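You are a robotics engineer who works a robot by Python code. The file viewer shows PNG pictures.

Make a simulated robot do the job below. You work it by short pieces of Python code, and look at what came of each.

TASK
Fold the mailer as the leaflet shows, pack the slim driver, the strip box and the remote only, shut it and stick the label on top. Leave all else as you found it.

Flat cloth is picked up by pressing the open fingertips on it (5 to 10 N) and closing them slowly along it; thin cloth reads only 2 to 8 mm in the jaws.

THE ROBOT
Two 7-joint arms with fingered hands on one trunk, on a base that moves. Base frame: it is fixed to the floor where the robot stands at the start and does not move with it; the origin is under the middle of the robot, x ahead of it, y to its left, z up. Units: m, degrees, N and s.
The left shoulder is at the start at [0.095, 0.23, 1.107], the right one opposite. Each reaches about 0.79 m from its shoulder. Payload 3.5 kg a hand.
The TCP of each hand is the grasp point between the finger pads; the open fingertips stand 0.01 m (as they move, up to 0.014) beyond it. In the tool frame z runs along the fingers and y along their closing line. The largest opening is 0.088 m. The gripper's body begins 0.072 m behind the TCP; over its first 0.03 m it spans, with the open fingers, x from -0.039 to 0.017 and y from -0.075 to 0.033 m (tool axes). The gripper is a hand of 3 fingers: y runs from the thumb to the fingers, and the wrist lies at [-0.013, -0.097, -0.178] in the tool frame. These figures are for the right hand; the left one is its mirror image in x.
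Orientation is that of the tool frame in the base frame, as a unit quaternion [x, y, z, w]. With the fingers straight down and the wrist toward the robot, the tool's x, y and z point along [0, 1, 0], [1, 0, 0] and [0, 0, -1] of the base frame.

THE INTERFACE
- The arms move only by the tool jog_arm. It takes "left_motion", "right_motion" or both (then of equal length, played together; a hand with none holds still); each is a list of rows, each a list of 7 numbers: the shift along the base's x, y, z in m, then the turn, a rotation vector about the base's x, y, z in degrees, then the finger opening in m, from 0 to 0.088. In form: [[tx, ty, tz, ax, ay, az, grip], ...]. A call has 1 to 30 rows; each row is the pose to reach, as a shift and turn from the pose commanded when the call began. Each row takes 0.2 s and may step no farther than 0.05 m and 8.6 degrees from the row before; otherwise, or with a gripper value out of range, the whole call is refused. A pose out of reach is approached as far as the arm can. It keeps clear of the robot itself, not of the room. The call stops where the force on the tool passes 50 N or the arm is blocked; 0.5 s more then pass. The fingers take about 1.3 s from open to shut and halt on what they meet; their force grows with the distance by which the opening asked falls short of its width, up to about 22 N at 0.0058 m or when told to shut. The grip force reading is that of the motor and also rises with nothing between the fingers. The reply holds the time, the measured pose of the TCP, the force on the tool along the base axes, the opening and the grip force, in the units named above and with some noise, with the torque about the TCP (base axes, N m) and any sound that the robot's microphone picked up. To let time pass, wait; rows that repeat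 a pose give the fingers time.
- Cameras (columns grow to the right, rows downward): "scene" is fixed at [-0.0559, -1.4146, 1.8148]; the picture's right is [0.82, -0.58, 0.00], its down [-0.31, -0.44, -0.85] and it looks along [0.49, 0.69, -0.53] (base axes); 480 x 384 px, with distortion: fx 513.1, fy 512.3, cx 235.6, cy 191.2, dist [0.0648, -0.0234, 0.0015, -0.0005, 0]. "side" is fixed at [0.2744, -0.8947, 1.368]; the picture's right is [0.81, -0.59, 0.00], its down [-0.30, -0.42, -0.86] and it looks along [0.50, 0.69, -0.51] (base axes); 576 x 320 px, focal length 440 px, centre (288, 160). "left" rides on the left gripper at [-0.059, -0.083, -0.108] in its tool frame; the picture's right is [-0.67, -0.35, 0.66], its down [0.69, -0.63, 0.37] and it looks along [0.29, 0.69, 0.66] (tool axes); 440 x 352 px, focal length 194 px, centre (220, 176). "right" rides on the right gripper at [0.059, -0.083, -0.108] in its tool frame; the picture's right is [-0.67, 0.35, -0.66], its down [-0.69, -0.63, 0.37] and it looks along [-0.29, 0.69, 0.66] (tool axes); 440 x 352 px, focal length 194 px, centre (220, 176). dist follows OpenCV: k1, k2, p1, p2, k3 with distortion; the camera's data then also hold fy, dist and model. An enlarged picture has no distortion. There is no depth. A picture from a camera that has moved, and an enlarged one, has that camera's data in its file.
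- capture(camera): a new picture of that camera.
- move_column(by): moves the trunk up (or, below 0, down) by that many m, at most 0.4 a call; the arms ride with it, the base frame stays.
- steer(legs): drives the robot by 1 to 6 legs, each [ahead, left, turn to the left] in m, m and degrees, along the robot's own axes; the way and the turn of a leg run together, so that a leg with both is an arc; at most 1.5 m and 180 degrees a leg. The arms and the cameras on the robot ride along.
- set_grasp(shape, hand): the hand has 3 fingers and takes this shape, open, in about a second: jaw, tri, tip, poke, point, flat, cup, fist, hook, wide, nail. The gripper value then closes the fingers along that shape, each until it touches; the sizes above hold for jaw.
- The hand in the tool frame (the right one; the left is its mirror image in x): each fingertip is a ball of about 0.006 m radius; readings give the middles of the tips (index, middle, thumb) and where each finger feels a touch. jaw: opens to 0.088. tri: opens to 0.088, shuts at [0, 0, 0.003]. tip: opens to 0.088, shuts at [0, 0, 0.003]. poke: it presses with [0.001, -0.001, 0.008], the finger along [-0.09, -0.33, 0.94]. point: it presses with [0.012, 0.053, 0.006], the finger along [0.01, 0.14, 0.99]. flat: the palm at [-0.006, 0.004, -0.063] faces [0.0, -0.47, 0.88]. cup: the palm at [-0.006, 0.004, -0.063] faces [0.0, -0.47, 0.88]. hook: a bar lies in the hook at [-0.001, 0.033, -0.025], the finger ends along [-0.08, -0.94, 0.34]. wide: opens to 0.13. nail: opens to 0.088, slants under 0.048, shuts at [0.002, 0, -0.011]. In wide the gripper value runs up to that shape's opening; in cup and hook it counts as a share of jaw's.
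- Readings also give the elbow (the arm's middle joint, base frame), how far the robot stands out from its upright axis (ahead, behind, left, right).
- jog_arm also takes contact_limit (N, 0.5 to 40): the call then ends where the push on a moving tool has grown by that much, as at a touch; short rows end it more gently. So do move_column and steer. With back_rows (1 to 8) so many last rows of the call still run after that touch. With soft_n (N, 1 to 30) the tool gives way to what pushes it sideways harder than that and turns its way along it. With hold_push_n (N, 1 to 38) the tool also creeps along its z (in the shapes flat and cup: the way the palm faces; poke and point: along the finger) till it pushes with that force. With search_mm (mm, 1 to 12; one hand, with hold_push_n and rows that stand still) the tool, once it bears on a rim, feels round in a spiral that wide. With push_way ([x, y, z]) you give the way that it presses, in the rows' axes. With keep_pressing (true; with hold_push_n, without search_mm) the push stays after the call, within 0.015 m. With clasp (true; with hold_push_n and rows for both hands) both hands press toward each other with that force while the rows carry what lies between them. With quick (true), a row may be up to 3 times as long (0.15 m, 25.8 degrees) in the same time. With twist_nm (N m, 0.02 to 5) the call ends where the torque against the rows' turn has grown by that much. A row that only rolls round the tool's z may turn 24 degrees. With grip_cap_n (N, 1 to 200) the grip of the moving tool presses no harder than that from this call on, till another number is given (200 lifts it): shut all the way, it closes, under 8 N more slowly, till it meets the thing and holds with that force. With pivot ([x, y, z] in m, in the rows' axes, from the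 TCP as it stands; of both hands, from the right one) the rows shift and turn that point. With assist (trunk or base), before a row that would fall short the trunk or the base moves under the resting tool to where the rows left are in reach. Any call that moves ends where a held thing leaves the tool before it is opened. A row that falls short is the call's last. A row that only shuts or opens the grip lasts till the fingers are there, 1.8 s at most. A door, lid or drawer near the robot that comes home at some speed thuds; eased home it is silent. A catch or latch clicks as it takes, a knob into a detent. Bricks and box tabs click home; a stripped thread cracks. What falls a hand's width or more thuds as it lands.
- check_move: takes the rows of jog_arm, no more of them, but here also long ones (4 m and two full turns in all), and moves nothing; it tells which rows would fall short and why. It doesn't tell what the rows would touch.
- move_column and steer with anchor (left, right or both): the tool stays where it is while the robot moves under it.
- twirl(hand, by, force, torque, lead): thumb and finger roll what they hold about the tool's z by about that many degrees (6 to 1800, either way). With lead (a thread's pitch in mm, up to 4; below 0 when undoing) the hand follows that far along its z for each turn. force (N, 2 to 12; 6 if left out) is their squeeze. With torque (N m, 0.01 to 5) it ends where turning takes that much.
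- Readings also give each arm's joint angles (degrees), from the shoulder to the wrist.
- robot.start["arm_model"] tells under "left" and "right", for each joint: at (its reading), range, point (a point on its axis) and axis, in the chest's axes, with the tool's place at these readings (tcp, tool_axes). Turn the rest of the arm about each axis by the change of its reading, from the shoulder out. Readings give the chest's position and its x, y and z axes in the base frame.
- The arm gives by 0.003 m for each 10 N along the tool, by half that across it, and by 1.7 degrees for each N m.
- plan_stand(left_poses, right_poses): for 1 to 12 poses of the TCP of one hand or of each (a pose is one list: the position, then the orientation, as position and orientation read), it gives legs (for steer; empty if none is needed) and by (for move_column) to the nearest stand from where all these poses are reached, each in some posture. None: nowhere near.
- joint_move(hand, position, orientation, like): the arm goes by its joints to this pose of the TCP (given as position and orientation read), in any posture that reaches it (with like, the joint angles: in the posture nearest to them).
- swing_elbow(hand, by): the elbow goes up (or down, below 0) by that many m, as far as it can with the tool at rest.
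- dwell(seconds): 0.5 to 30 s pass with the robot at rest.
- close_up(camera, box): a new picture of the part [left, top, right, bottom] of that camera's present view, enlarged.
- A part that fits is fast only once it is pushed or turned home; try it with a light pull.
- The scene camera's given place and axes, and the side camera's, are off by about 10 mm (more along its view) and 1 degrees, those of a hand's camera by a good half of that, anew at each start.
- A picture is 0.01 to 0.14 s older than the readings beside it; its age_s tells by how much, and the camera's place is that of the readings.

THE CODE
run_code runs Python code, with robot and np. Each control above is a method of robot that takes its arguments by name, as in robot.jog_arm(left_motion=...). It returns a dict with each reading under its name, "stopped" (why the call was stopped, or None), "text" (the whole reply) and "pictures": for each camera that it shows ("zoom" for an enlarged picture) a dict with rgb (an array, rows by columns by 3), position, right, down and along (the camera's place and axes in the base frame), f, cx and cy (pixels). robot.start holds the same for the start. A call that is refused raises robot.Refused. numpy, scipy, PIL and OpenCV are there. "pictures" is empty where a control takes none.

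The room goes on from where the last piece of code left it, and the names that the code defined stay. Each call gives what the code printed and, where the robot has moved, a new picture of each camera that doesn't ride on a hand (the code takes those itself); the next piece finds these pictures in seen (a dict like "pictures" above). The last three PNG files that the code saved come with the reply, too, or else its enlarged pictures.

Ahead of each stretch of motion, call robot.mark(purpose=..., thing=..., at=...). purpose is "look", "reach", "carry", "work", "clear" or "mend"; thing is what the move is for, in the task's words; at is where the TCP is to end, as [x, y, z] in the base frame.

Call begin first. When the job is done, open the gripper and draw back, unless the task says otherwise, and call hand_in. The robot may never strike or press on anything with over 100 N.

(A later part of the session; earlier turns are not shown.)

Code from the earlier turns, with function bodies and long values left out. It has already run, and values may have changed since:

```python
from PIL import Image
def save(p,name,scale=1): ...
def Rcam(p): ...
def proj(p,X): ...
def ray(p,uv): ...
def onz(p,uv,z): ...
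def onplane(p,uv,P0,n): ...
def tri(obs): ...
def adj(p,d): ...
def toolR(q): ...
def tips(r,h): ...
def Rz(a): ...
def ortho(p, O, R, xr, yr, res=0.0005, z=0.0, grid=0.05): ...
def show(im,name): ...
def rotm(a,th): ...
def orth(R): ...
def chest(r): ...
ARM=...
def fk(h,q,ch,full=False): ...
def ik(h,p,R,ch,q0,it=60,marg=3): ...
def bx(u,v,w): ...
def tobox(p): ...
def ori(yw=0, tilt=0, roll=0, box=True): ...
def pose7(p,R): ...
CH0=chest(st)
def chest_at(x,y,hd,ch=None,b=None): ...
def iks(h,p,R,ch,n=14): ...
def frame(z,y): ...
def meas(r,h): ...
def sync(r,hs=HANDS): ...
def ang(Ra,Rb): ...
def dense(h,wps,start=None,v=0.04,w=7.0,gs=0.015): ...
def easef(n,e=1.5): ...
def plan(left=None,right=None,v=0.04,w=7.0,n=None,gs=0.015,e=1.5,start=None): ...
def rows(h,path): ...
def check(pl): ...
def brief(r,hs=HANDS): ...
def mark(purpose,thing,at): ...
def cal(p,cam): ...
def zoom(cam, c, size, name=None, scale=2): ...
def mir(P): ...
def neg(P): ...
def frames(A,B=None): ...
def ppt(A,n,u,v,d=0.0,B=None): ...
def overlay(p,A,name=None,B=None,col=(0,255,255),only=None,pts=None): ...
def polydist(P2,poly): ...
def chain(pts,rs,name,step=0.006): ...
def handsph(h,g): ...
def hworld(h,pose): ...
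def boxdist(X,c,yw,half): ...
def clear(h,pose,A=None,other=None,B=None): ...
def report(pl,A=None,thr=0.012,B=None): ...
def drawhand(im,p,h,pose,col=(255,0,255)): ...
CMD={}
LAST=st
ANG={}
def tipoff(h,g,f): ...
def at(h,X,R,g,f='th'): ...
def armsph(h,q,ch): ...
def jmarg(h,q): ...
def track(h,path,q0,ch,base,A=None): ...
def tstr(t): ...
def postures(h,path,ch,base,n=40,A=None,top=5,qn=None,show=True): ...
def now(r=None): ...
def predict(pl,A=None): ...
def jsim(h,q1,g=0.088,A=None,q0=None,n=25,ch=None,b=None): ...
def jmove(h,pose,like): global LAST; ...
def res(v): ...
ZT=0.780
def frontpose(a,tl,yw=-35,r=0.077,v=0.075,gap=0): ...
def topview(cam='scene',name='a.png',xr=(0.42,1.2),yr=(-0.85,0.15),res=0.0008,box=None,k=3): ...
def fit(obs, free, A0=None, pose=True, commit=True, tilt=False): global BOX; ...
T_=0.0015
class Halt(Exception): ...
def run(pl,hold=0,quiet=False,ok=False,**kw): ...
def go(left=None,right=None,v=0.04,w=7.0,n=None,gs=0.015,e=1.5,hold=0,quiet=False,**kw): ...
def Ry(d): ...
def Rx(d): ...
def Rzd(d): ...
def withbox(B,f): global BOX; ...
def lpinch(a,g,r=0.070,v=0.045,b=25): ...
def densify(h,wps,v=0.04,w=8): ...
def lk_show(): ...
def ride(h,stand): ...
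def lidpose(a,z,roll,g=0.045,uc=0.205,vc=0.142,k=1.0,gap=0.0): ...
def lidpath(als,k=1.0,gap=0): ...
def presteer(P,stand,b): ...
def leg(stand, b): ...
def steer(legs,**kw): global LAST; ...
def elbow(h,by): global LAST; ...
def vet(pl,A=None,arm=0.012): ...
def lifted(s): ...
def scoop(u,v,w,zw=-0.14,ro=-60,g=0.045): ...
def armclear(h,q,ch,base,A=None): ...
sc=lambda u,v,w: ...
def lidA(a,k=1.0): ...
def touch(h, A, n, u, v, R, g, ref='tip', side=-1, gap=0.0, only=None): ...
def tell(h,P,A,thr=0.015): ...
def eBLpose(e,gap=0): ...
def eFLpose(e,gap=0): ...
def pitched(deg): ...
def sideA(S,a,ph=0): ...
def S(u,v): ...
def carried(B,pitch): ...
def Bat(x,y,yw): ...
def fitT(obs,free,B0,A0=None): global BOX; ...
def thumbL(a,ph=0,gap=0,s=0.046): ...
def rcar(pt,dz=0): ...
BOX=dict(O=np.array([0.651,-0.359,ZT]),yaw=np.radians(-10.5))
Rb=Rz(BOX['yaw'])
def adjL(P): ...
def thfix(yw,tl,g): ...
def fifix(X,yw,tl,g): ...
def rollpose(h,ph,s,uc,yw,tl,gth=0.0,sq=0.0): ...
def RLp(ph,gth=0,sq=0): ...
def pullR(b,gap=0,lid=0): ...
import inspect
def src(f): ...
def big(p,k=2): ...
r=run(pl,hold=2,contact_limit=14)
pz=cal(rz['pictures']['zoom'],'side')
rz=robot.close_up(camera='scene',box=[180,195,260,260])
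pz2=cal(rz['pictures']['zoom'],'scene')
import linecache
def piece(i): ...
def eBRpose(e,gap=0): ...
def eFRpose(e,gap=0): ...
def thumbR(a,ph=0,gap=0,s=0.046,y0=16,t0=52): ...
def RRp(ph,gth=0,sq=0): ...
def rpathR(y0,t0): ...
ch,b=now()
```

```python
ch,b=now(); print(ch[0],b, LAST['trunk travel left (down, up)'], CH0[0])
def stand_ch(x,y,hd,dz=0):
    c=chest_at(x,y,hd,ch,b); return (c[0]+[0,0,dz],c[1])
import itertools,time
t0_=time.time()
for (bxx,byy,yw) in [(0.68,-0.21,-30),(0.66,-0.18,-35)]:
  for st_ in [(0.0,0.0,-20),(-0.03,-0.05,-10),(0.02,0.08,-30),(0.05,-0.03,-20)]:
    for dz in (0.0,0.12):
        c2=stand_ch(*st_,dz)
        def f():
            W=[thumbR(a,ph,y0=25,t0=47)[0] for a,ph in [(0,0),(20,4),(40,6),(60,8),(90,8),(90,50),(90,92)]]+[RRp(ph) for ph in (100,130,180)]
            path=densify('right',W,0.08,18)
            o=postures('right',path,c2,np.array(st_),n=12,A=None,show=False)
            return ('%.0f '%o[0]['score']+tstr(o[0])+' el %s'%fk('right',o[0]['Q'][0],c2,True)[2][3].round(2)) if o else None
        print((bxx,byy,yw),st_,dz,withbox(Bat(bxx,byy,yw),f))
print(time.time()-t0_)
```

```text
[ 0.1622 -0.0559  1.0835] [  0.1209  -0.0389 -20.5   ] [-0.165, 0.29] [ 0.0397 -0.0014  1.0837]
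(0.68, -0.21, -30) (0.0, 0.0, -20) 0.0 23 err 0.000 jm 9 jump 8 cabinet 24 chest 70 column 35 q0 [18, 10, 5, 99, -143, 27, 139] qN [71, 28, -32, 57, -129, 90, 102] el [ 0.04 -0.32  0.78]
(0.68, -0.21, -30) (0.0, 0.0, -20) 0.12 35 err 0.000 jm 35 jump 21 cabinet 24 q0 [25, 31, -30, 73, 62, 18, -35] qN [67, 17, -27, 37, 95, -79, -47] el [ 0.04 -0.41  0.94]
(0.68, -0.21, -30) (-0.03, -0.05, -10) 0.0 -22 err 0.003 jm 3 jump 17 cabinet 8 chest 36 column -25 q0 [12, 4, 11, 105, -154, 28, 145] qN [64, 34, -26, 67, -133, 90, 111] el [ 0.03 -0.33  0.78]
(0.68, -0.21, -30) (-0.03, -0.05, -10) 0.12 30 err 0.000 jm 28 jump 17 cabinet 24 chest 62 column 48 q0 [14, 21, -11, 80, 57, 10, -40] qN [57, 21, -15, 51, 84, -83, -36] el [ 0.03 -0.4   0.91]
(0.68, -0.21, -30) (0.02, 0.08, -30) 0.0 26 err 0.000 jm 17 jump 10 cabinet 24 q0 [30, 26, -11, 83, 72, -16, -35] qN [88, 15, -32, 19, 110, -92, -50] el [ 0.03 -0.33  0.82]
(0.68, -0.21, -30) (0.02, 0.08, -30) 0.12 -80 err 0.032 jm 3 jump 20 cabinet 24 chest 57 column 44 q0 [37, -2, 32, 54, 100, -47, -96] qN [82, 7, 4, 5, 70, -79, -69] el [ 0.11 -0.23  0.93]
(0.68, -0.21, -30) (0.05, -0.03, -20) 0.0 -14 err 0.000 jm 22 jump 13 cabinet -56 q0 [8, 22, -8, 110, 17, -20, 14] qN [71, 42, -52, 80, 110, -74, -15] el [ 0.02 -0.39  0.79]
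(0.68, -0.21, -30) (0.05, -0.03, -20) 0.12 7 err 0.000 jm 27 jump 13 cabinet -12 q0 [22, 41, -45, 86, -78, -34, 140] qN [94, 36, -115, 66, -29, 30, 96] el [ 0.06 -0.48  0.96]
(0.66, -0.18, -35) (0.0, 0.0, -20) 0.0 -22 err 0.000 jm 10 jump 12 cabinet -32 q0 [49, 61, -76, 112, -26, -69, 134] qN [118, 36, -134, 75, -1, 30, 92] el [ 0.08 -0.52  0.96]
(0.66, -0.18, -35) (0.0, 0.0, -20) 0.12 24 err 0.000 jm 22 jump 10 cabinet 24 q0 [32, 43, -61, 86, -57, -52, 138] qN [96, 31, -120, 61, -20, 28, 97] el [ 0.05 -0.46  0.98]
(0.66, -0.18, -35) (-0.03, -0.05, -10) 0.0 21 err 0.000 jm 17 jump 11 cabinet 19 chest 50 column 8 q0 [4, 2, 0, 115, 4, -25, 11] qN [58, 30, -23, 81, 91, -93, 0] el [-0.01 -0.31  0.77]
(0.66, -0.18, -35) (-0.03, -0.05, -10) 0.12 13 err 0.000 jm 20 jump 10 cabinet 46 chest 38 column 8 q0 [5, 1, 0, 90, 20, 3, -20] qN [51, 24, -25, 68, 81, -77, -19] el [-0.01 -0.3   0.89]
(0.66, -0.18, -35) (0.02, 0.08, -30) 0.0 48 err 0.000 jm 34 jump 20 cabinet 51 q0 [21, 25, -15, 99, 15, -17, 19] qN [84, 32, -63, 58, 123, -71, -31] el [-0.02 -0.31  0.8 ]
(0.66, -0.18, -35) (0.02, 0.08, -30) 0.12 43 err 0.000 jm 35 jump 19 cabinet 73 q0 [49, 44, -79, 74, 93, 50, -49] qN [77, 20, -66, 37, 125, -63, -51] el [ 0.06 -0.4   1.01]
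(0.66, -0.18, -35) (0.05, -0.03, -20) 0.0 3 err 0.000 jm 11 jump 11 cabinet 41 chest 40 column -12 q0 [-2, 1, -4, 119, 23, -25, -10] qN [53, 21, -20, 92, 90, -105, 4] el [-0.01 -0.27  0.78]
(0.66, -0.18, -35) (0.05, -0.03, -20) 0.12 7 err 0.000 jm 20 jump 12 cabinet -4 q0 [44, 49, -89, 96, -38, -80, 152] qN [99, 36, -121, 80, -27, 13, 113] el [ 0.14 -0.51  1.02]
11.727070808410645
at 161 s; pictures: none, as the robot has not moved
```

```python
print(robot.start.get('stands out'))
_armclear=armclear
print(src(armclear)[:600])
def Lhold(yw=-60,tl=0,u=-0.02,v=0.045): return (bx(u,v,0.012),ori(yw,tl),0.05)
t0_=time.time()
res_=[]
for (bxx,byy,yw) in [(0.66,-0.18,-35),(0.67,-0.19,-32)]:
  for st_ in [(0.02,0.03,-25),(0.0,0.02,-20),(0.05,0.04,-30),(0.03,0.04,-35)]:
    for dz in (0.05,0.11):
        c2=stand_ch(*st_,dz)
        def f():
            W=rpathR(25,47); p,R=fk('right',LAST['right_joint angles'],c2)
            path=densify('right',[(p,R,0.04)]+W,0.06,15)
            t=track('right',path,LAST['right_joint angles'],c2,np.array(st_))
            p,R=fk('left',LAST['left_joint angles'],c2)
            tl=track('left',densify('left',[(p,R,0.04),Lhold()],0.06,15),LAST['left_joint angles'],c2,np.array(st_))
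            return '\n    R '+tstr(t)+'\n    L '+tstr(tl)
        print((bxx,byy,yw),st_,dz,withbox(Bat(bxx,byy,yw),f))
print(time.time()-t0_)
```

```text
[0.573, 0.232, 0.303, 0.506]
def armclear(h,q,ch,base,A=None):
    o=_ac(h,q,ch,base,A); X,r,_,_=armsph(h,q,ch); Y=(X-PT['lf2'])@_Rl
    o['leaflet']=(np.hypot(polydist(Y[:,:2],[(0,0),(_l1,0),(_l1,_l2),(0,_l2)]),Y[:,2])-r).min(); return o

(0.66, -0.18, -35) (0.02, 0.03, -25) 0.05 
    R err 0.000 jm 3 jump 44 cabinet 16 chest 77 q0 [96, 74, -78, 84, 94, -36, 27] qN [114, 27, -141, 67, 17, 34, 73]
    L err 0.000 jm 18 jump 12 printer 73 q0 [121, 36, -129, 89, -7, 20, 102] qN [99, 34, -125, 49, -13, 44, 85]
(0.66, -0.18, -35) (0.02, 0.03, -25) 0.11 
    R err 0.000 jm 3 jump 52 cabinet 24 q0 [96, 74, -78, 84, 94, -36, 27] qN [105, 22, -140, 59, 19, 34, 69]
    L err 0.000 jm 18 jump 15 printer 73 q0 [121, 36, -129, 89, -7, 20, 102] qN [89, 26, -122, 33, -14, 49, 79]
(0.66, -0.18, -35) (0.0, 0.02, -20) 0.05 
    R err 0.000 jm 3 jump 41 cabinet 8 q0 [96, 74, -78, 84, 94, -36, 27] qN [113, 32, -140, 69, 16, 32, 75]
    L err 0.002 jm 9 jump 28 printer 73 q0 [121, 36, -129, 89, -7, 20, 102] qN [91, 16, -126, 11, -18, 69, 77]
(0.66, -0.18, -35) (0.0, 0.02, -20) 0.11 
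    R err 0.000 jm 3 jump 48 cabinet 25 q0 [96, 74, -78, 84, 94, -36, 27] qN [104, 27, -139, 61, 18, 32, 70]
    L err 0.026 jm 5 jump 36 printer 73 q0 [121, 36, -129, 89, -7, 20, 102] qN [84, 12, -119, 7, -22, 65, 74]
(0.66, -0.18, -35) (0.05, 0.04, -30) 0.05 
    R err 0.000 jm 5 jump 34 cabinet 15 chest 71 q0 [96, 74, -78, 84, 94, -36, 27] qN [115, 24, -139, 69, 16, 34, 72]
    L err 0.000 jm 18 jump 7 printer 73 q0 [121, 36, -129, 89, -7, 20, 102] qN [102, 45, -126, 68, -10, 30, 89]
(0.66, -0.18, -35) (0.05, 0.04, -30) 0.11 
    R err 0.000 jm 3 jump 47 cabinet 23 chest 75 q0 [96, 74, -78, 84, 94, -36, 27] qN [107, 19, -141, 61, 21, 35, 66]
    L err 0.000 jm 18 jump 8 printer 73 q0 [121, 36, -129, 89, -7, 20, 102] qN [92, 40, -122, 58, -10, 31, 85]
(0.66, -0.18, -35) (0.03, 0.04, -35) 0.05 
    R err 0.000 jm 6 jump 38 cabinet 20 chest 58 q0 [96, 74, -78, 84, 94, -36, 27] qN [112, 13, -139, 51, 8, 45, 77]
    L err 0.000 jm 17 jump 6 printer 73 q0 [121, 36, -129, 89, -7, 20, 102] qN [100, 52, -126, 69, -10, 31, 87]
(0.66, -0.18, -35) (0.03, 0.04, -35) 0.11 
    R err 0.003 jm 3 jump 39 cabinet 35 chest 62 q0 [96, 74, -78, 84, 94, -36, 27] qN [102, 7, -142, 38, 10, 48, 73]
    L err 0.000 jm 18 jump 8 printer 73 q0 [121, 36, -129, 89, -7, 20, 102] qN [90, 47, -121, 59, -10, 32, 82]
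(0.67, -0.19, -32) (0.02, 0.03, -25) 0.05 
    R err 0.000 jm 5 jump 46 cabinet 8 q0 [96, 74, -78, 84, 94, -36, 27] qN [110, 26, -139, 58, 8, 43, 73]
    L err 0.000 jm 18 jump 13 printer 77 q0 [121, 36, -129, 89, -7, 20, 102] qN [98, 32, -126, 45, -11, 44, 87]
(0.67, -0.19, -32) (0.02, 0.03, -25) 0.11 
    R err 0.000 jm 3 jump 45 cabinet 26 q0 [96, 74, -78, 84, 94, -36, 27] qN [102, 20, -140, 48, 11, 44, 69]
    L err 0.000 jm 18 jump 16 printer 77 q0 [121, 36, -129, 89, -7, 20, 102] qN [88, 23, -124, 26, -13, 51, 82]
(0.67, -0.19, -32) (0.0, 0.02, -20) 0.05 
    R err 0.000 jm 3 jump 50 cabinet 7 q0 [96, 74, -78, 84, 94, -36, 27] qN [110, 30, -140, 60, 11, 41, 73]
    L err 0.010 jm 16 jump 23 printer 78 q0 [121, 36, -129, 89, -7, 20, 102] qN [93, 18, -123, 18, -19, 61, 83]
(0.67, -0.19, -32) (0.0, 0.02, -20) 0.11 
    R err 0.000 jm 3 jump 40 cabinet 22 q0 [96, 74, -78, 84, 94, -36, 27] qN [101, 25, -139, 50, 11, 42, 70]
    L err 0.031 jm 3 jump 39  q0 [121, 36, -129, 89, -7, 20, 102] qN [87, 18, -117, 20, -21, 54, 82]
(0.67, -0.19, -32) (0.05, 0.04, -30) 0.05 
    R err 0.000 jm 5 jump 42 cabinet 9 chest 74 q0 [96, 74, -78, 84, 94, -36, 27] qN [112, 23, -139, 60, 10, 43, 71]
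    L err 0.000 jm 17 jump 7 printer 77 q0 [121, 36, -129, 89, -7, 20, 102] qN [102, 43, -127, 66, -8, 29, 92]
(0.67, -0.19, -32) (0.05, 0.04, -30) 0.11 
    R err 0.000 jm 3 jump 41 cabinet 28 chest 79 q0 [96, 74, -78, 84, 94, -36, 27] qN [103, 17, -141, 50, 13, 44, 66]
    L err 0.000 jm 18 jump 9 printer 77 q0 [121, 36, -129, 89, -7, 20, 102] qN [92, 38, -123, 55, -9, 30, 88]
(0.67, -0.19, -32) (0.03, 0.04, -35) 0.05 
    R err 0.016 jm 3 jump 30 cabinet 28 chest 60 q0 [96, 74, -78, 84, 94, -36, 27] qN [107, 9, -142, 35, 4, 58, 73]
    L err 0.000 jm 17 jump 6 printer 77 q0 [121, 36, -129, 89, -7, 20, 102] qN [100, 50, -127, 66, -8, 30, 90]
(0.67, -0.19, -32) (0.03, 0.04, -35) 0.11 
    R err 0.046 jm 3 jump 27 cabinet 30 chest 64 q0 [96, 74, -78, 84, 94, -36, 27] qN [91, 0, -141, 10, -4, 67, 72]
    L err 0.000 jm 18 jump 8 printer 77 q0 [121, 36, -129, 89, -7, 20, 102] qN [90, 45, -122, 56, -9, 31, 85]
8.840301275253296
at 161 s; pictures: none, as the robot has not moved
```

```python
print(ARM['right']['rng'].T)
st_=(0.04,0.035,-27); dz=0.09; c2=stand_ch(*st_,dz); BT=Bat(0.66,-0.18,-35)
def showpath(h,W,q0,c2,st_,A=None,v=0.03,w=8):
    q=np.array(q0,float); prev=W[0]
    for i,P in enumerate(W[1:]):
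        seg=densify(h,[prev,P],v,w); t=track(h,seg,q,c2,np.array(st_),A); q=t['Q'][-1]; prev=P
        print(i,np.round(tobox(P[0]),3),np.round(q).astype(int).tolist(),'err %.3f jm %.0f jump %.0f'%(t['err'],t['jm'],t['jump']),' '.join('%s %.0f'%(k,d*1000) for k,d in t['cl'].items() if d<0.06),'el',fk(h,q,c2,True)[2][3].round(2))
    return q
def f():
    p,R=fk('right',LAST['right_joint angles'],c2)
    showpath('right',[(p,R,0.04)]+rpathR(25,47),LAST['right_joint angles'],c2,st_)
withbox(BT,f)
```

```text
[[ -66.  -23. -147.    2. -164. -164. -172.]
 [ 170.  147.  147.  144.  164.  164.  172.]]
0 [ 0.066 -0.195  0.045] [72, 42, -75, 59, 108, -22, 40] err 0.000 jm 56 jump 6 cabinet 20 el [ 0.2  -0.44  1.07]
1 [ 0.022 -0.183  0.045] [68, 47, -75, 78, 53, -21, 94] err 0.000 jm 56 jump 36 cabinet 20 el [ 0.17 -0.46  1.06]
2 [-0.004 -0.143  0.044] [59, 41, -62, 85, 36, -36, 108] err 0.000 jm 59 jump 8 cabinet 33 el [ 0.16 -0.44  1.02]
3 [ 0.002 -0.1    0.043] [59, 32, -60, 80, 28, -42, 112] err 0.000 jm 55 jump 4 cabinet 48 el [ 0.18 -0.41  1.  ]
4 [-0.05  -0.2    0.115] [65, 62, -72, 110, 12, -32, 83] err 0.000 jm 34 jump 5 cabinet 54 el [ 0.11 -0.5   1.09]
5 [-0.081 -0.184  0.057] [55, 47, -69, 112, 16, -69, 98] err 0.000 jm 32 jump 12 cabinet 48 el [ 0.13 -0.46  1.02]
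6 [-0.038 -0.165  0.059] [72, 52, -82, 96, 20, -26, 75] err 0.000 jm 32 jump 14 cabinet 48 el [ 0.16 -0.48  1.09]
7 [-0.023 -0.119  0.061] [93, 41, -110, 74, 22, 15, 61] err 0.000 jm 37 jump 14  el [ 0.24 -0.43  1.15]
8 [-0.034 -0.079  0.06 ] [97, 32, -115, 67, 19, 22, 63] err 0.000 jm 32 jump 4  el [ 0.27 -0.4   1.15]
9 [-0.1  -0.24  0.08] [28, 54, -42, 117, 1, -31, 67] err 0.000 jm 27 jump 15 cabinet 40 el [-0.   -0.46  0.98]
10 [-0.052 -0.269 -0.009] [11, 18, -16, 91, -44, -2, 62] err 0.000 jm 27 jump 13 cabinet 50 el [-0.01 -0.3   0.88]
11 [-0.048 -0.268  0.049] [15, 31, -25, 103, -29, -20, 68] err 0.000 jm 41 jump 9  el [-0.01 -0.36  0.9 ]
12 [-0.048 -0.241  0.105] [26, 45, -34, 110, -12, -25, 69] err 0.000 jm 34 jump 9  el [ 0.01 -0.43  0.95]
13 [-0.049 -0.189  0.145] [46, 55, -49, 109, 4, -19, 67] err 0.000 jm 34 jump 9 cabinet 40 el [ 0.07 -0.48  1.02]
14 [-0.056 -0.109  0.16 ] [93, 53, -97, 93, 20, 8, 63] err 0.000 jm 35 jump 13 cabinet 41 el [ 0.2  -0.47  1.18]
15 [-0.049 -0.073  0.146] [101, 44, -106, 86, 23, 8, 69] err 0.000 jm 41 jump 5  el [ 0.24 -0.43  1.2 ]
16 [-0.042 -0.054  0.112] [104, 35, -114, 77, 24, 10, 72] err 0.000 jm 33 jump 5  el [ 0.27 -0.39  1.2 ]
17 [-0.048 -0.101  0.095] [119, 21, -143, 68, 14, 35, 81] err 0.000 jm 4 jump 10  el [ 0.31 -0.32  1.25]
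18 [-0.048 -0.112  0.061] [112, 24, -138, 67, 15, 32, 75] err 0.000 jm 4 jump 4  el [ 0.3  -0.35  1.22]
19 [-0.047 -0.129  0.036] [108, 25, -137, 66, 15, 31, 72] err 0.000 jm 9 jump 2  el [ 0.3  -0.36  1.2 ]
at 161 s; pictures: none, as the robot has not moved
```

```python
sync(LAST,['right']); Lg=np.array(LAST['left_position']); RLg=CMD['left'][1].copy(); gLg=CMD['left'][2]
BOX['O']=BOX['O']+Rb@[0,0.002,0]; B1=dict(BOX); locL=tobox(Lg); offL=CMD['left'][0]-Lg; print(locL,offL,gLg)
BT=Bat(0.66,-0.18,-35)
def Lcar(B): return (B['O']+Rz(B['yaw'])@locL+offL+[0,0,0.0005],Rz(B['yaw']-B1['yaw'])@RLg,gLg)
g0=Lcar(B1)[0]; g1=Lcar(BT)[0]
def Bmidf(s):
    yw=B1['yaw']+(BT['yaw']-B1['yaw'])*s; g=g0+(g1-g0)*s-offL; O=g-Rz(yw)@locL; O[2]=ZT; return dict(O=O,yaw=yw)
c0=CMD['right']
pl0=plan(right=[(c0[0]+Rb@[0.005,-0.035,0.002],c0[1],0.045),(c0[0]+Rb@[0.0,-0.075,0.0],c0[1],0.05)],v=0.03)
pl1=plan(left=[Lcar(BT)],v=0.022,w=4)
n0=len(pl0['right']); n1=len(pl1['left']); print(n0,n1)
pl={'right':pl0['right']+[pl0['right'][-1]]*(n1+1-n0),'left':[tuple(CMD['left'])]*1+pl1['left']}
for i in range(len(pl['left'])):
    s=np.linalg.norm(pl['left'][i][0]-g0)/np.linalg.norm(g1-g0); B=Bmidf(s)
    cR=clear('right',pl['right'][i],ANG,pl['left'][i],B); cL=clear('left',pl['left'][i],None,None,B)
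    tipc=[ppt(ANG,n,u,v,B=B) for n,u,v in [('iR',0.081,-0.313),('iR',-0.081,-0.313),('dL',0.309,0.201),('oL',-0.088,0.134)]]
    print(i,round(s,2),{k:round(d*1000) for k,(d,n) in cR.items() if d<0.03},{k:round(d*1000) for k,(d,n) in cL.items() if d<0.06},np.round(tipc,3)[:,:2].tolist())
ch,b=now()
for h in pl: print(h,tstr(track(h,pl[h],LAST[h+'_joint angles'],ch,b)))
print(check(pl))
```

```text
[-0.0501  0.1281  0.0363] [ 0.0025 -0.0012  0.0002] 0.004499999999999939
4 10
0 0.0 {'dR': -7} {'table': 27} [[0.678, -0.68], [0.518, -0.65], [0.785, -0.177], [0.593, -0.21]]
1 0.06 {'dR': 2} {'table': 27} [[0.67, -0.671], [0.512, -0.637], [0.79, -0.171], [0.597, -0.199]]
2 0.17 {} {'table': 27} [[0.655, -0.653], [0.499, -0.612], [0.799, -0.159], [0.605, -0.178]]
3 0.28 {} {'table': 27} [[0.641, -0.634], [0.486, -0.585], [0.807, -0.147], [0.612, -0.157]]
4 0.39 {} {'table': 27} [[0.626, -0.613], [0.474, -0.558], [0.815, -0.135], [0.62, -0.136]]
5 0.5 {} {'table': 28} [[0.611, -0.592], [0.462, -0.529], [0.823, -0.123], [0.628, -0.115]]
6 0.61 {} {'table': 28} [[0.597, -0.57], [0.45, -0.5], [0.83, -0.112], [0.636, -0.094]]
7 0.72 {} {'table': 28, 'printer': 58, 'label': 59} [[0.582, -0.546], [0.439, -0.47], [0.837, -0.1], [0.644, -0.073]]
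8 0.83 {} {'table': 28, 'printer': 57, 'label': 55} [[0.568, -0.522], [0.429, -0.439], [0.844, -0.088], [0.652, -0.052]]
9 0.94 {} {'table': 28, 'printer': 54, 'label': 54} [[0.554, -0.497], [0.419, -0.407], [0.85, -0.076], [0.66, -0.031]]
10 1.0 {} {'table': 28, 'printer': 45, 'label': 54} [[0.547, -0.483], [0.414, -0.39], [0.853, -0.07], [0.664, -0.02]]
right err 0.000 jm 49 jump 9  q0 [94, 74, -78, 81, 99, -35, 21] qN [89, 75, -72, 72, 115, -38, 1]
left err 0.000 jm 18 jump 5 printer 58 q0 [120, 35, -129, 88, -7, 20, 102] qN [111, 57, -127, 81, -27, 59, 60]
every row is in reach
left fingertips at the last pose, as now bent (base frame): [[0.684, -0.053, 0.815], [0.694, -0.061, 0.815], [0.696, -0.041, 0.817]]
right fingertips at the last pose, as now bent (base frame): [[0.702, -0.6, 1.002], [0.703, -0.615, 1.002], [0.653, -0.606, 0.984]]
at 161 s; pictures: scene, side
```

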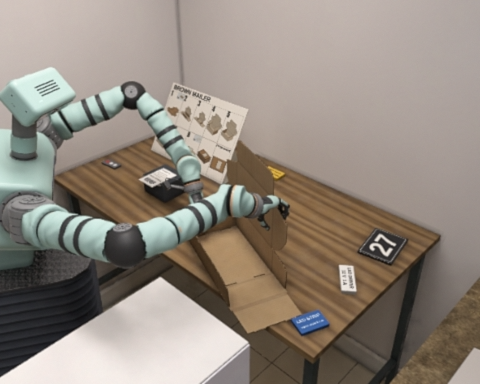

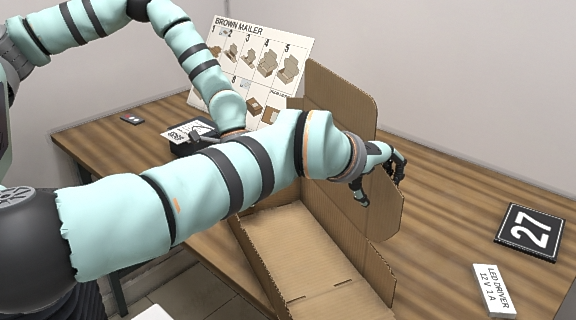

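```python
mark('carry','mailer',pl['left'][-1][0]); r=run(pl,hold=1)
BOX=dict(BT); Rb=Rz(BOX['yaw'])
print(r['left_elbow'],r['chest position'])
p=zoom('side',bx(0.0,-0.05,0.1),0.8); overlay(p,ANG,'a.png')
ps=zoom('scene',bx(0.0,-0.05,0.1),0.8); overlay(ps,ANG,'b.png')
```

```text
t=164.1 stopped=None
 L box=[-0.0196  0.3127  0.0353] err=[-2.   0.8 -1.7] ang=0.2 F=[ 0.5  0.8 -0.4] M=[-0.02, 0.01, -0.01] w=0.0093 gf=18.9 q=[112, 58, -127, 82, -27, 58, 60]
 R box=[ 0.0684 -0.2393  0.2152] err=[1.5 0.2 1.4] ang=0.1 F=[-0.6  1.3  0.2] M=[-0.02, -0.01, -0.01] w=0.0489 gf=0.1 q=[89, 75, -71, 72, 113, -39, 2]
 | left_touch: [[-0.0057, 0.0056, 0.0032], [0.0095, 0.0067, 0.002], [0.0001, -0.0035, 0.0013]] | left joints allow a turn about the tool's z of: [360.0, -190.0] | right joints allow a turn about the tool's z of: [10.0, -40.0] | stops so far: 1
[0.5863, 0.1932, 1.1643] [0.1611, -0.0559, 1.0842]
at 164 s; pictures: scene, side, a.png, b.png
```

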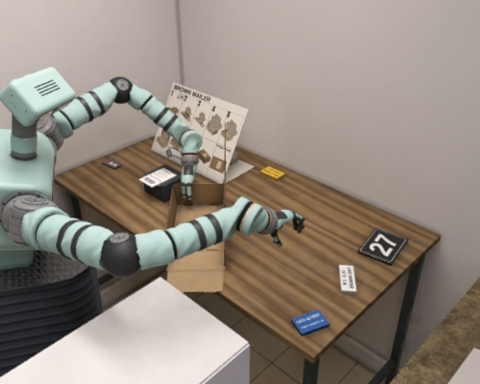

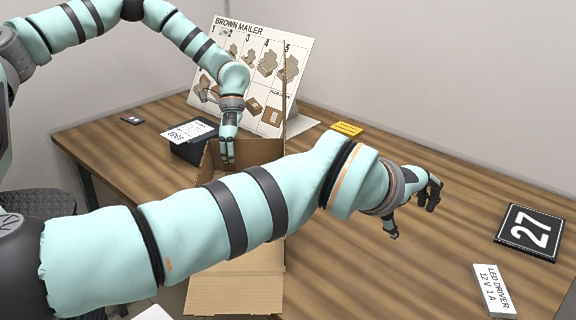

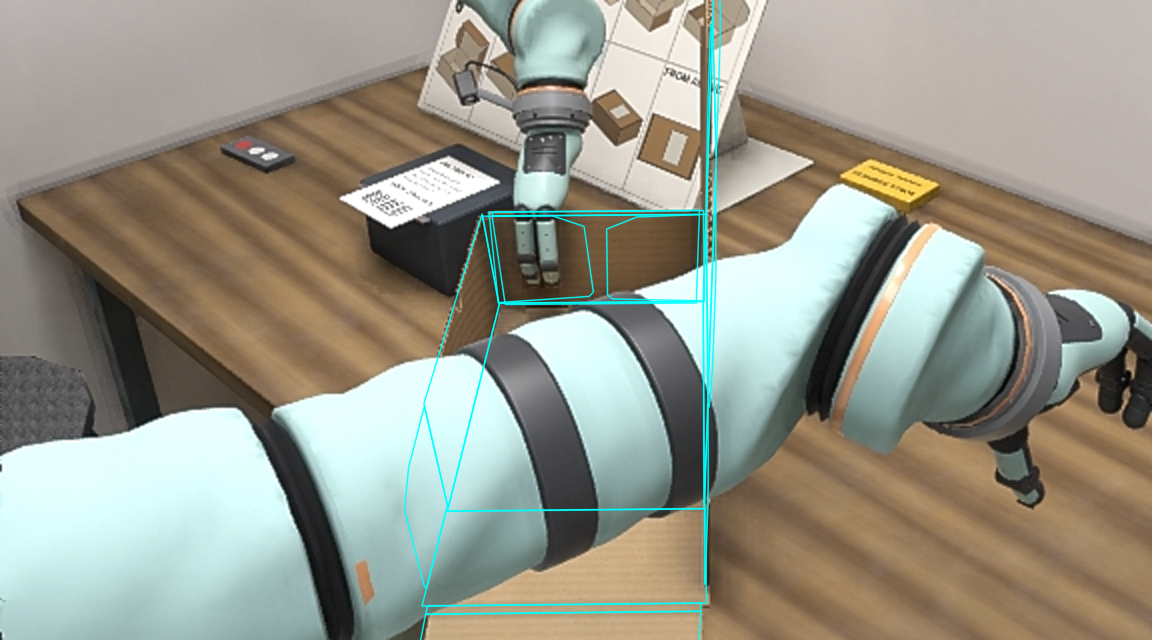

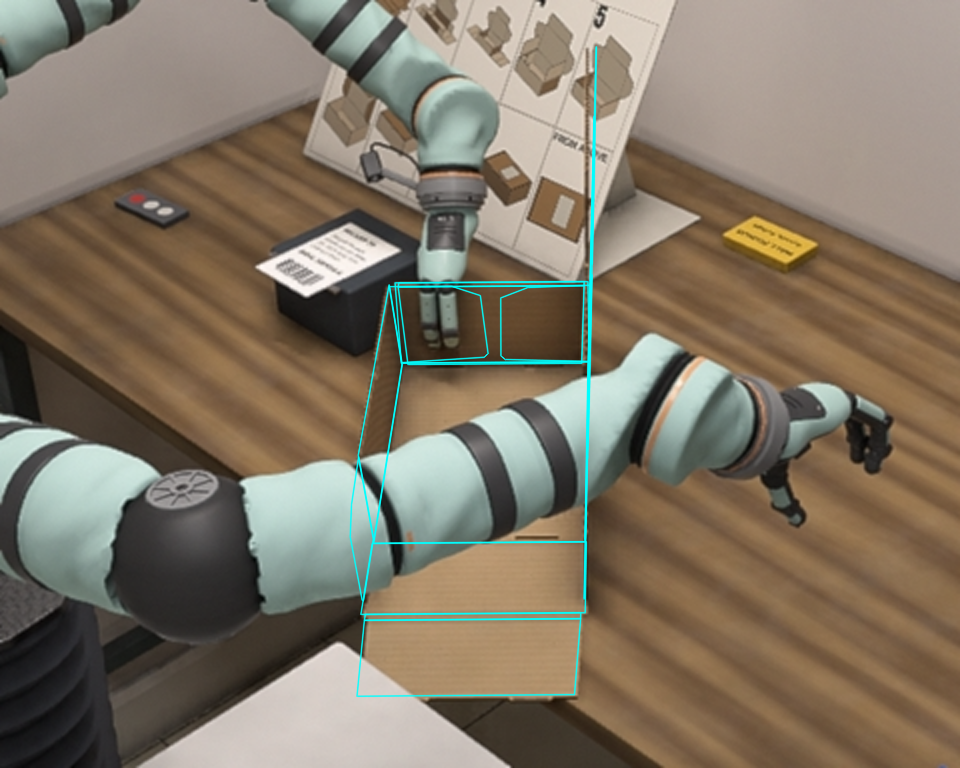

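```python
print([k for k in r.keys() if 'left' not in k and 'right' not in k])
mark('clear','mailer left side wall',CMD['left'][0])
c0=CMD['left']
r=go(left=[(c0[0]+[0,0,0.01]+Rb@[0,-0.002,0],c0[1],0.04)],n=4,e=1.0)
print([k for k in r.keys() if 'left' not in k and 'right' not in k])
p=zoom('side',bx(0.0,0.1,0.04),0.28,'a.png')
ps=zoom('scene',bx(0.0,0.1,0.04),0.28,'b.png')
```

```text
['stopped', 'text', 'time_s', 'robot x, y, heading', 'stands out', 'chest position', 'chest axes', 'stops so far', 'pictures']
t=165.4 stopped=None
 L box=[-0.0499  0.126   0.0469] err=[-2.4  1.  -0.1] ang=0.4 F=[-0.3 -1.2  0.8] M=[-0.02, 0.0, 0.02] w=0.0465 gf=0.2 q=[113, 58, -128, 83, -28, 59, 60]
 R box=[ 0.2593 -0.3379  0.2155] err=[1.2 0.2 1.7] ang=0.2 F=[-0.2  0.2  0. ] M=[0.0, 0.01, -0.01] w=0.0489 gf=0.0 q=[89, 75, -71, 72, 113, -39, 2]
 | left_touch: [-, [0.0094, 0.0256, 0.0063], -] | left joints allow a turn about the tool's z of: [360.0, -60.0] | stops so far: 1
['stopped', 'text', 'time_s', 'robot x, y, heading', 'stands out', 'chest position', 'chest axes', 'stops so far', 'pictures']
at 166 s; pictures: scene, side, a.png, b.png
```

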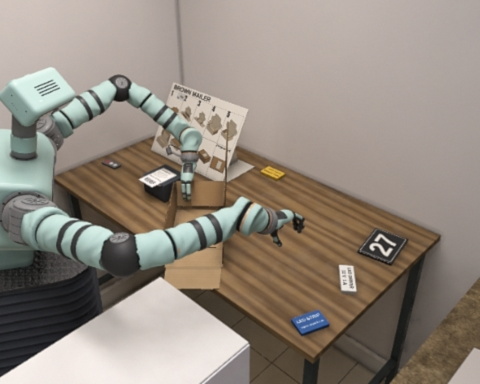

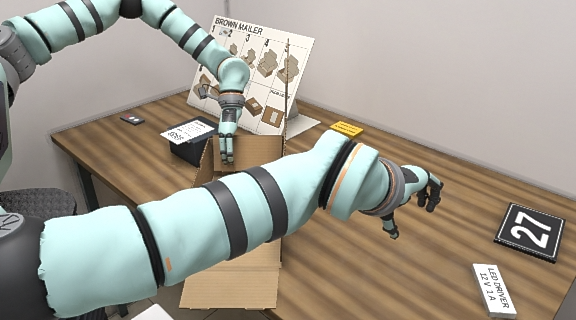

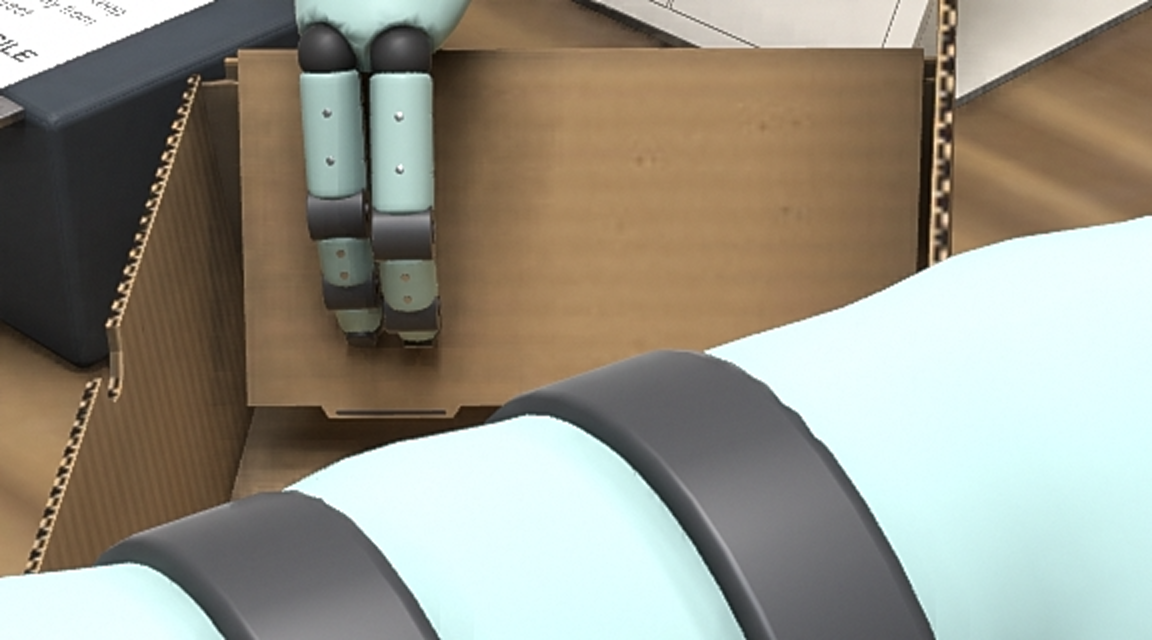

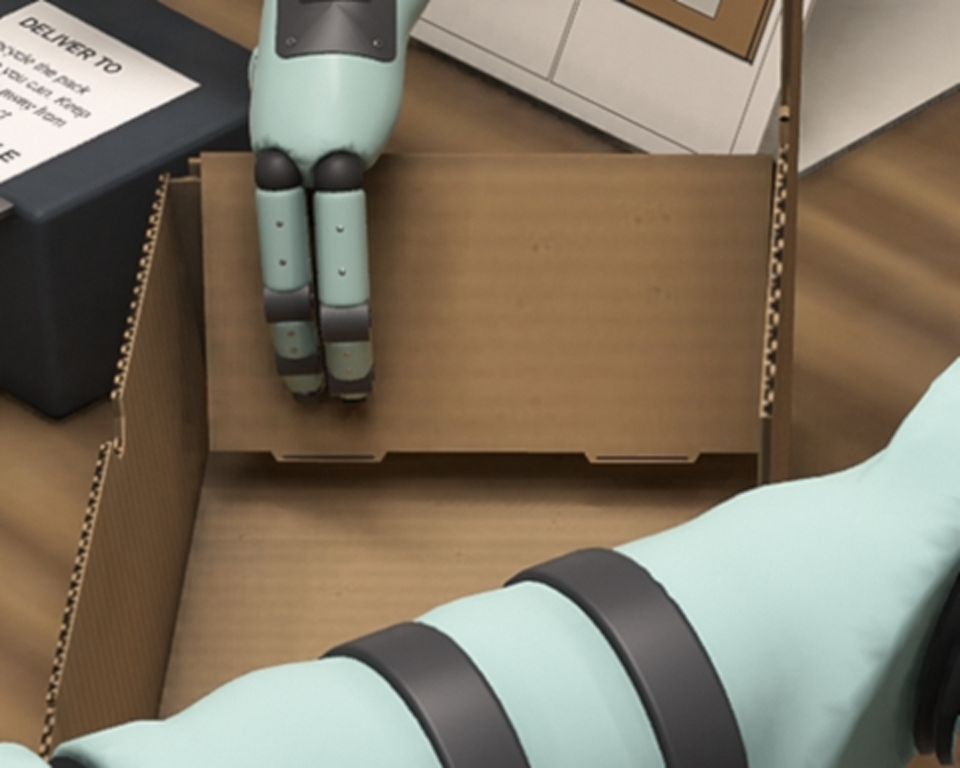

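```python
pS1,pC1=p,ps
pl_=zoom('left',bx(-0.085,0.13,0.085),0.07,'a.png')
pl2_=zoom('left',bx(0,0.13,0.05),2.0,'b.png')
pr=zoom('right',bx(0,0.1,0.05),0.5,'c.png')
```

```text
at 166 s; pictures: a.png, b.png, c.png
```

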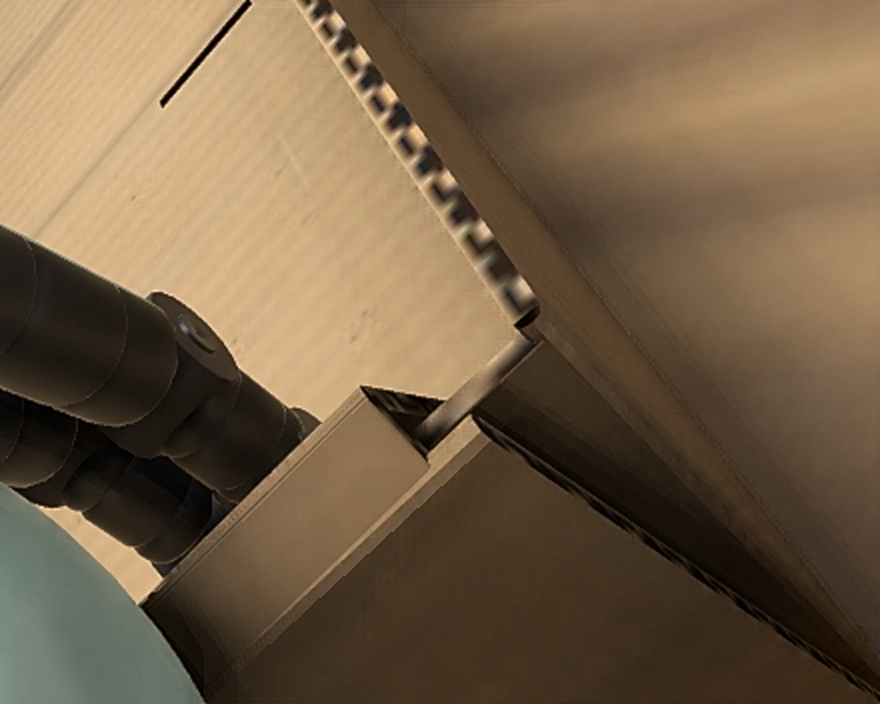

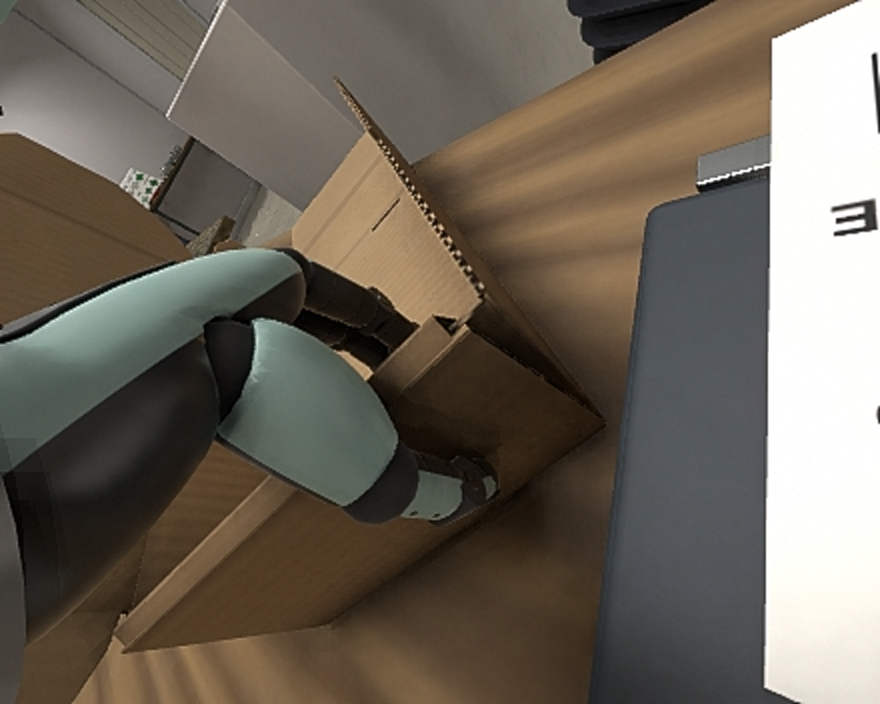

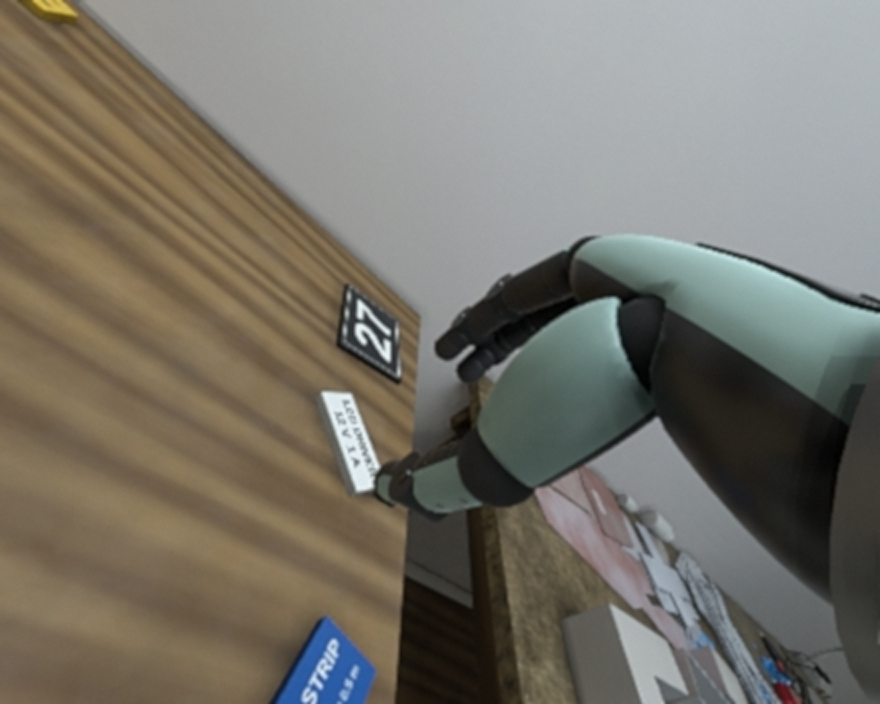

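```python
A0=dict(ANG,oL=89,sL=50,iL=100)
obs=[(pS1,'iL',-0.085,0.2295,-T_,(238,48)),(pS1,'iL',0.085,0.2295,-T_,(922,48)),(pS1,'iL',-0.0815,0.315,-T_,(248,405)),(pS1,'oL',-0.0885,0.2225,0,(225,59)),(pS1,'front',-0.176,0.131,0,(195,75)),
(pC1,'iL',-0.085,0.2295,-T_,(201,153)),(pC1,'iL',0.085,0.2295,-T_,(772,155)),(pC1,'iL',-0.0815,0.315,-T_,(210,451)),(pC1,'iL',0.0815,0.315,-T_,(758,452)),(pC1,'oL',-0.0885,0.2225,0,(189,158)),(pC1,'front',-0.176,0.131,0,(165,175))]
A1,B1_=fit(obs,['front','sL','iL'],A0,commit=False)
obsL=[(pl_,'oL',-0.0885,0.2225,T_,(470,416)),(pl_,'oL',-0.0885,0.2225,-T_,(487,432)),(pl_,'sL',-0.085,0.2295,-T_,(365,393)),(pl_,'iL',-0.085,0.2295,-T_,(360,386)),(pl_,'front',-0.176,0.131,T_,(515,325)),(pl_,'front',-0.176,0.131,-T_,(540,312)),
(pl2_,'base',-0.0885,0.1345,-T_,(606,425)),(pl2_,'base',0.0885,0.1345,-T_,(335,623)),(pl2_,'oL',0.0885,0.2225,-T_,(125,652)),(pl2_,'eFR',-0.158,-0.213,0,(337,78))]
A2,B2_=fit(obsL,['front','oL','sL','iL'],A0,commit=False,tilt=True)
overlay(pl_,A2,'a.png',B=B2_,only=['front','oL','sL','iL','eFL']); overlay(pS1,A1,'b.png',B=B1_,only=['front','oL','sL','iL','eFL','eBL','back'])
```

```text
O [ 0.6644 -0.1711  0.78  ] yaw -35.8 {'front': np.float64(85.0), 'sL': np.float64(44.2), 'iL': np.float64(104.6)} tilt  res mm [0.6 1.2 2.  0.6 1.7 2.3 1.2 1.  1.2 2.1 0.8]
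O [ 0.6635 -0.1712  0.7833] yaw -36.2 {'front': np.float64(84.7), 'oL': np.float64(89.4), 'sL': np.float64(35.4), 'iL': np.float64(169.2)} tilt [-0.5946  0.6746  0.0033] res mm [0.4 0.7 0.4 0.3 0.8 0.7 1.9 2.  0.6 0.2]
at 166 s; pictures: a.png, b.png
```

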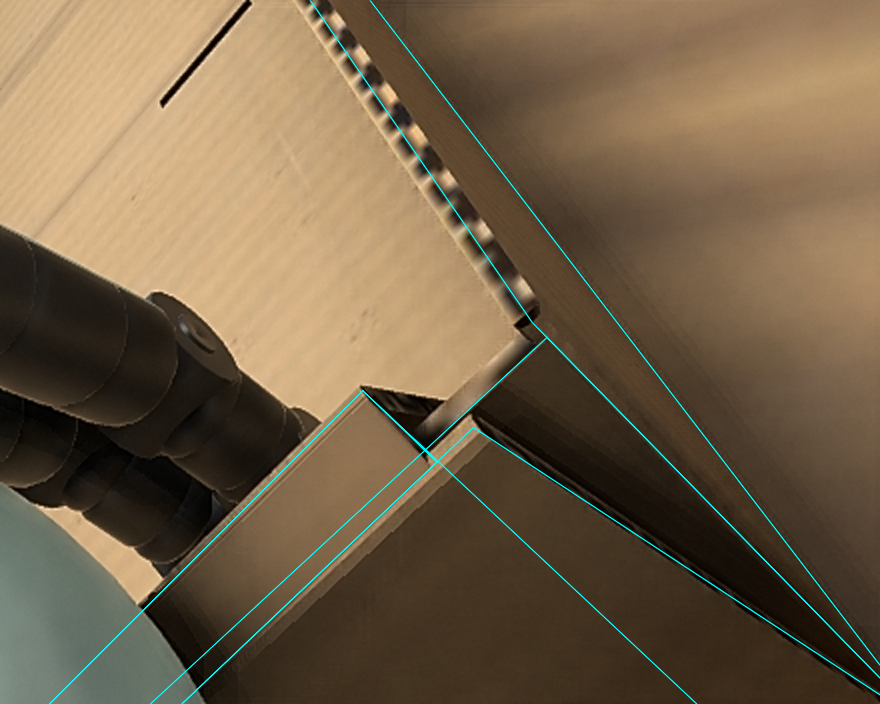

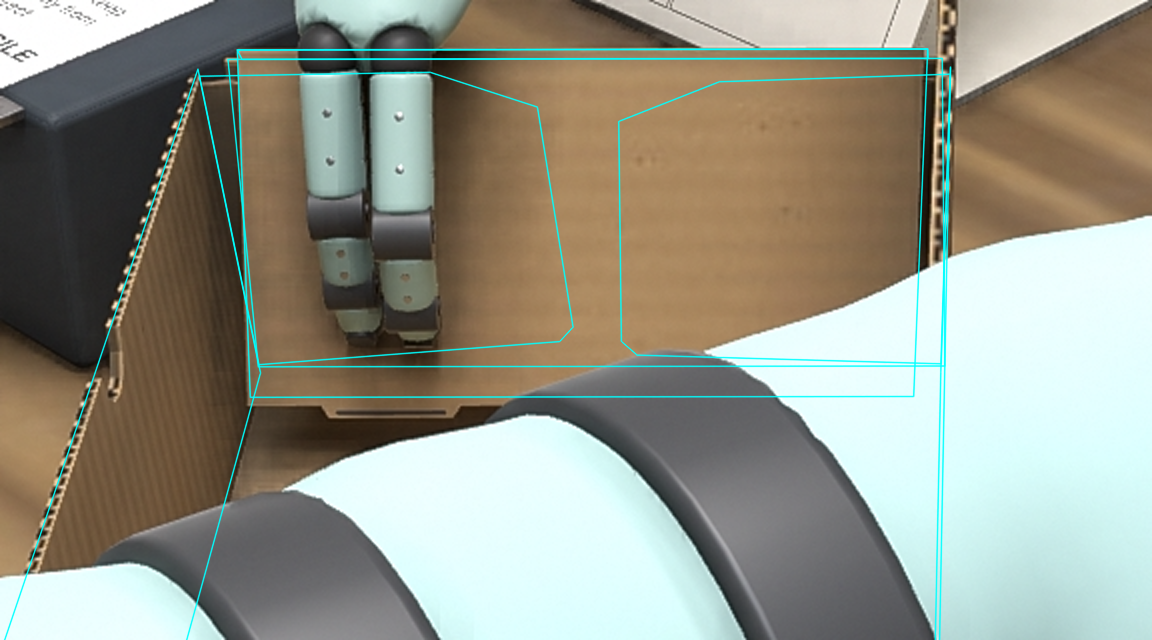

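```python
BOX=dict(O=np.array([0.664,-0.1712,ZT]),yaw=np.radians(-36)); Rb=Rz(BOX['yaw']); ANG['front']=85
sync(LAST,['left']); CMD['left'][2]=0.04; print(tobox(CMD['left'][0]))
Rl_=CMD['left'][1]
W=[(bx(-0.048,0.1225,0.040),Rl_,0.026),(bx(-0.048,0.127,0.035),Rl_,0.012),(bx(-0.048,0.128,0.033),Rl_,0.002)]
mark('mend','inner side wall (left)',W[-1][0])
r=go(left=W,v=0.006,gs=0.009,hold=1,grip_cap_n=9)
print([k for k in r.keys() if 'left' not in k and 'right' not in k])
r=go(left=[CMD['left']],n=8,hold_push_n=28)
print(r['text'][:300]); print([k for k in r.keys() if 'left' not in k and 'right' not in k])
pl_=zoom('left',bx(-0.085,0.13,0.085),0.07,'a.png')
p=zoom('side',bx(0.0,0.1,0.04),0.28,'b.png')
ps=zoom('scene',bx(0.0,0.1,0.04),0.28,'c.png')
```

```text
[-0.0501  0.1156  0.0469]
t=168.1 stopped=None
 L box=[-0.0474  0.1286  0.0329] err=[ 0.8  0.1 -0.1] ang=0.0 F=[0.4 0.1 1.4] M=[0.06, -0.01, 0.0] w=0.0148 gf=9.5 q=[110, 58, -127, 80, -28, 61, 58]
 R box=[ 0.2672 -0.3424  0.2153] err=[1.5 0.4 1.5] ang=0.1 F=[1.4 0.8 0.1] M=[0.0, 0.0, -0.02] w=0.0489 gf=0.1 q=[89, 75, -71, 72, 113, -39, 2]
 | left_touch: [[-0.0049, 0.0059, 0.0024], [0.0093, 0.0072, 0.0027], [-0.001, -0.0039, 0.0009]] | left joints allow a turn about the tool's z of: [360.0, -190.0] | stops so far: 1
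['stopped', 'text', 'time_s', 'robot x, y, heading', 'stands out', 'chest position', 'chest axes', 'stops so far', 'pictures']
t=170.1 stopped=None
 L box=[-0.0481  0.1277  0.021 ] err=[ -0.3  -0.2 -12. ] ang=0.5 F=[-1.5  1.9 24. ] M=[0.1, -0.18, 0.02] w=0.0125 gf=9.0 q=[108, 56, -126, 78, -28, 60, 57]
 R box=[ 0.2642 -0.343   0.2163] err=[-1.3  1.7  2.5] ang=0.2 F=[-0.7 -0.2 -0.1] M=[0.01, -0.03, -0.02] w=0.0489 gf=0.1 q=[89, 75, -71, 72, 114, -39, 2]
 | left_mean force: [0.1, 1.28, 16.06] | left_touch: [[-0.0037, 0.0044, 0.0016], -, [-0.0005, -0.0055, 0.0005]] | right_mean force: [-0.11, -0.06, -0.08] | left joints allow a turn about the tool's z of: [360.0, -190.0] | heard: click, click | stops so far: 1
time_s: 170.1
left_position: [0.7001, -0.0396, 0.801]
left_orientation: [0.959, -0.285, 0.001, 0.0]
left_force: [-1.5, 1.9, 24.0]
left_mean force: [0.1, 1.28, 16.06]
left_moment: [0.1, -0.18, 0.02]
left_width: 0.0125
left_gripper_force: 9.0
left_shape: jaw
left_fingertips: [[-0.0039, 0.0078, 0.0018]
['stopped', 'text', 'time_s', 'robot x, y, heading', 'stands out', 'chest position', 'chest axes', 'heard', 'stops so far', 'pictures']
at 170 s; pictures: scene, side, a.png, b.png, c.png
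```

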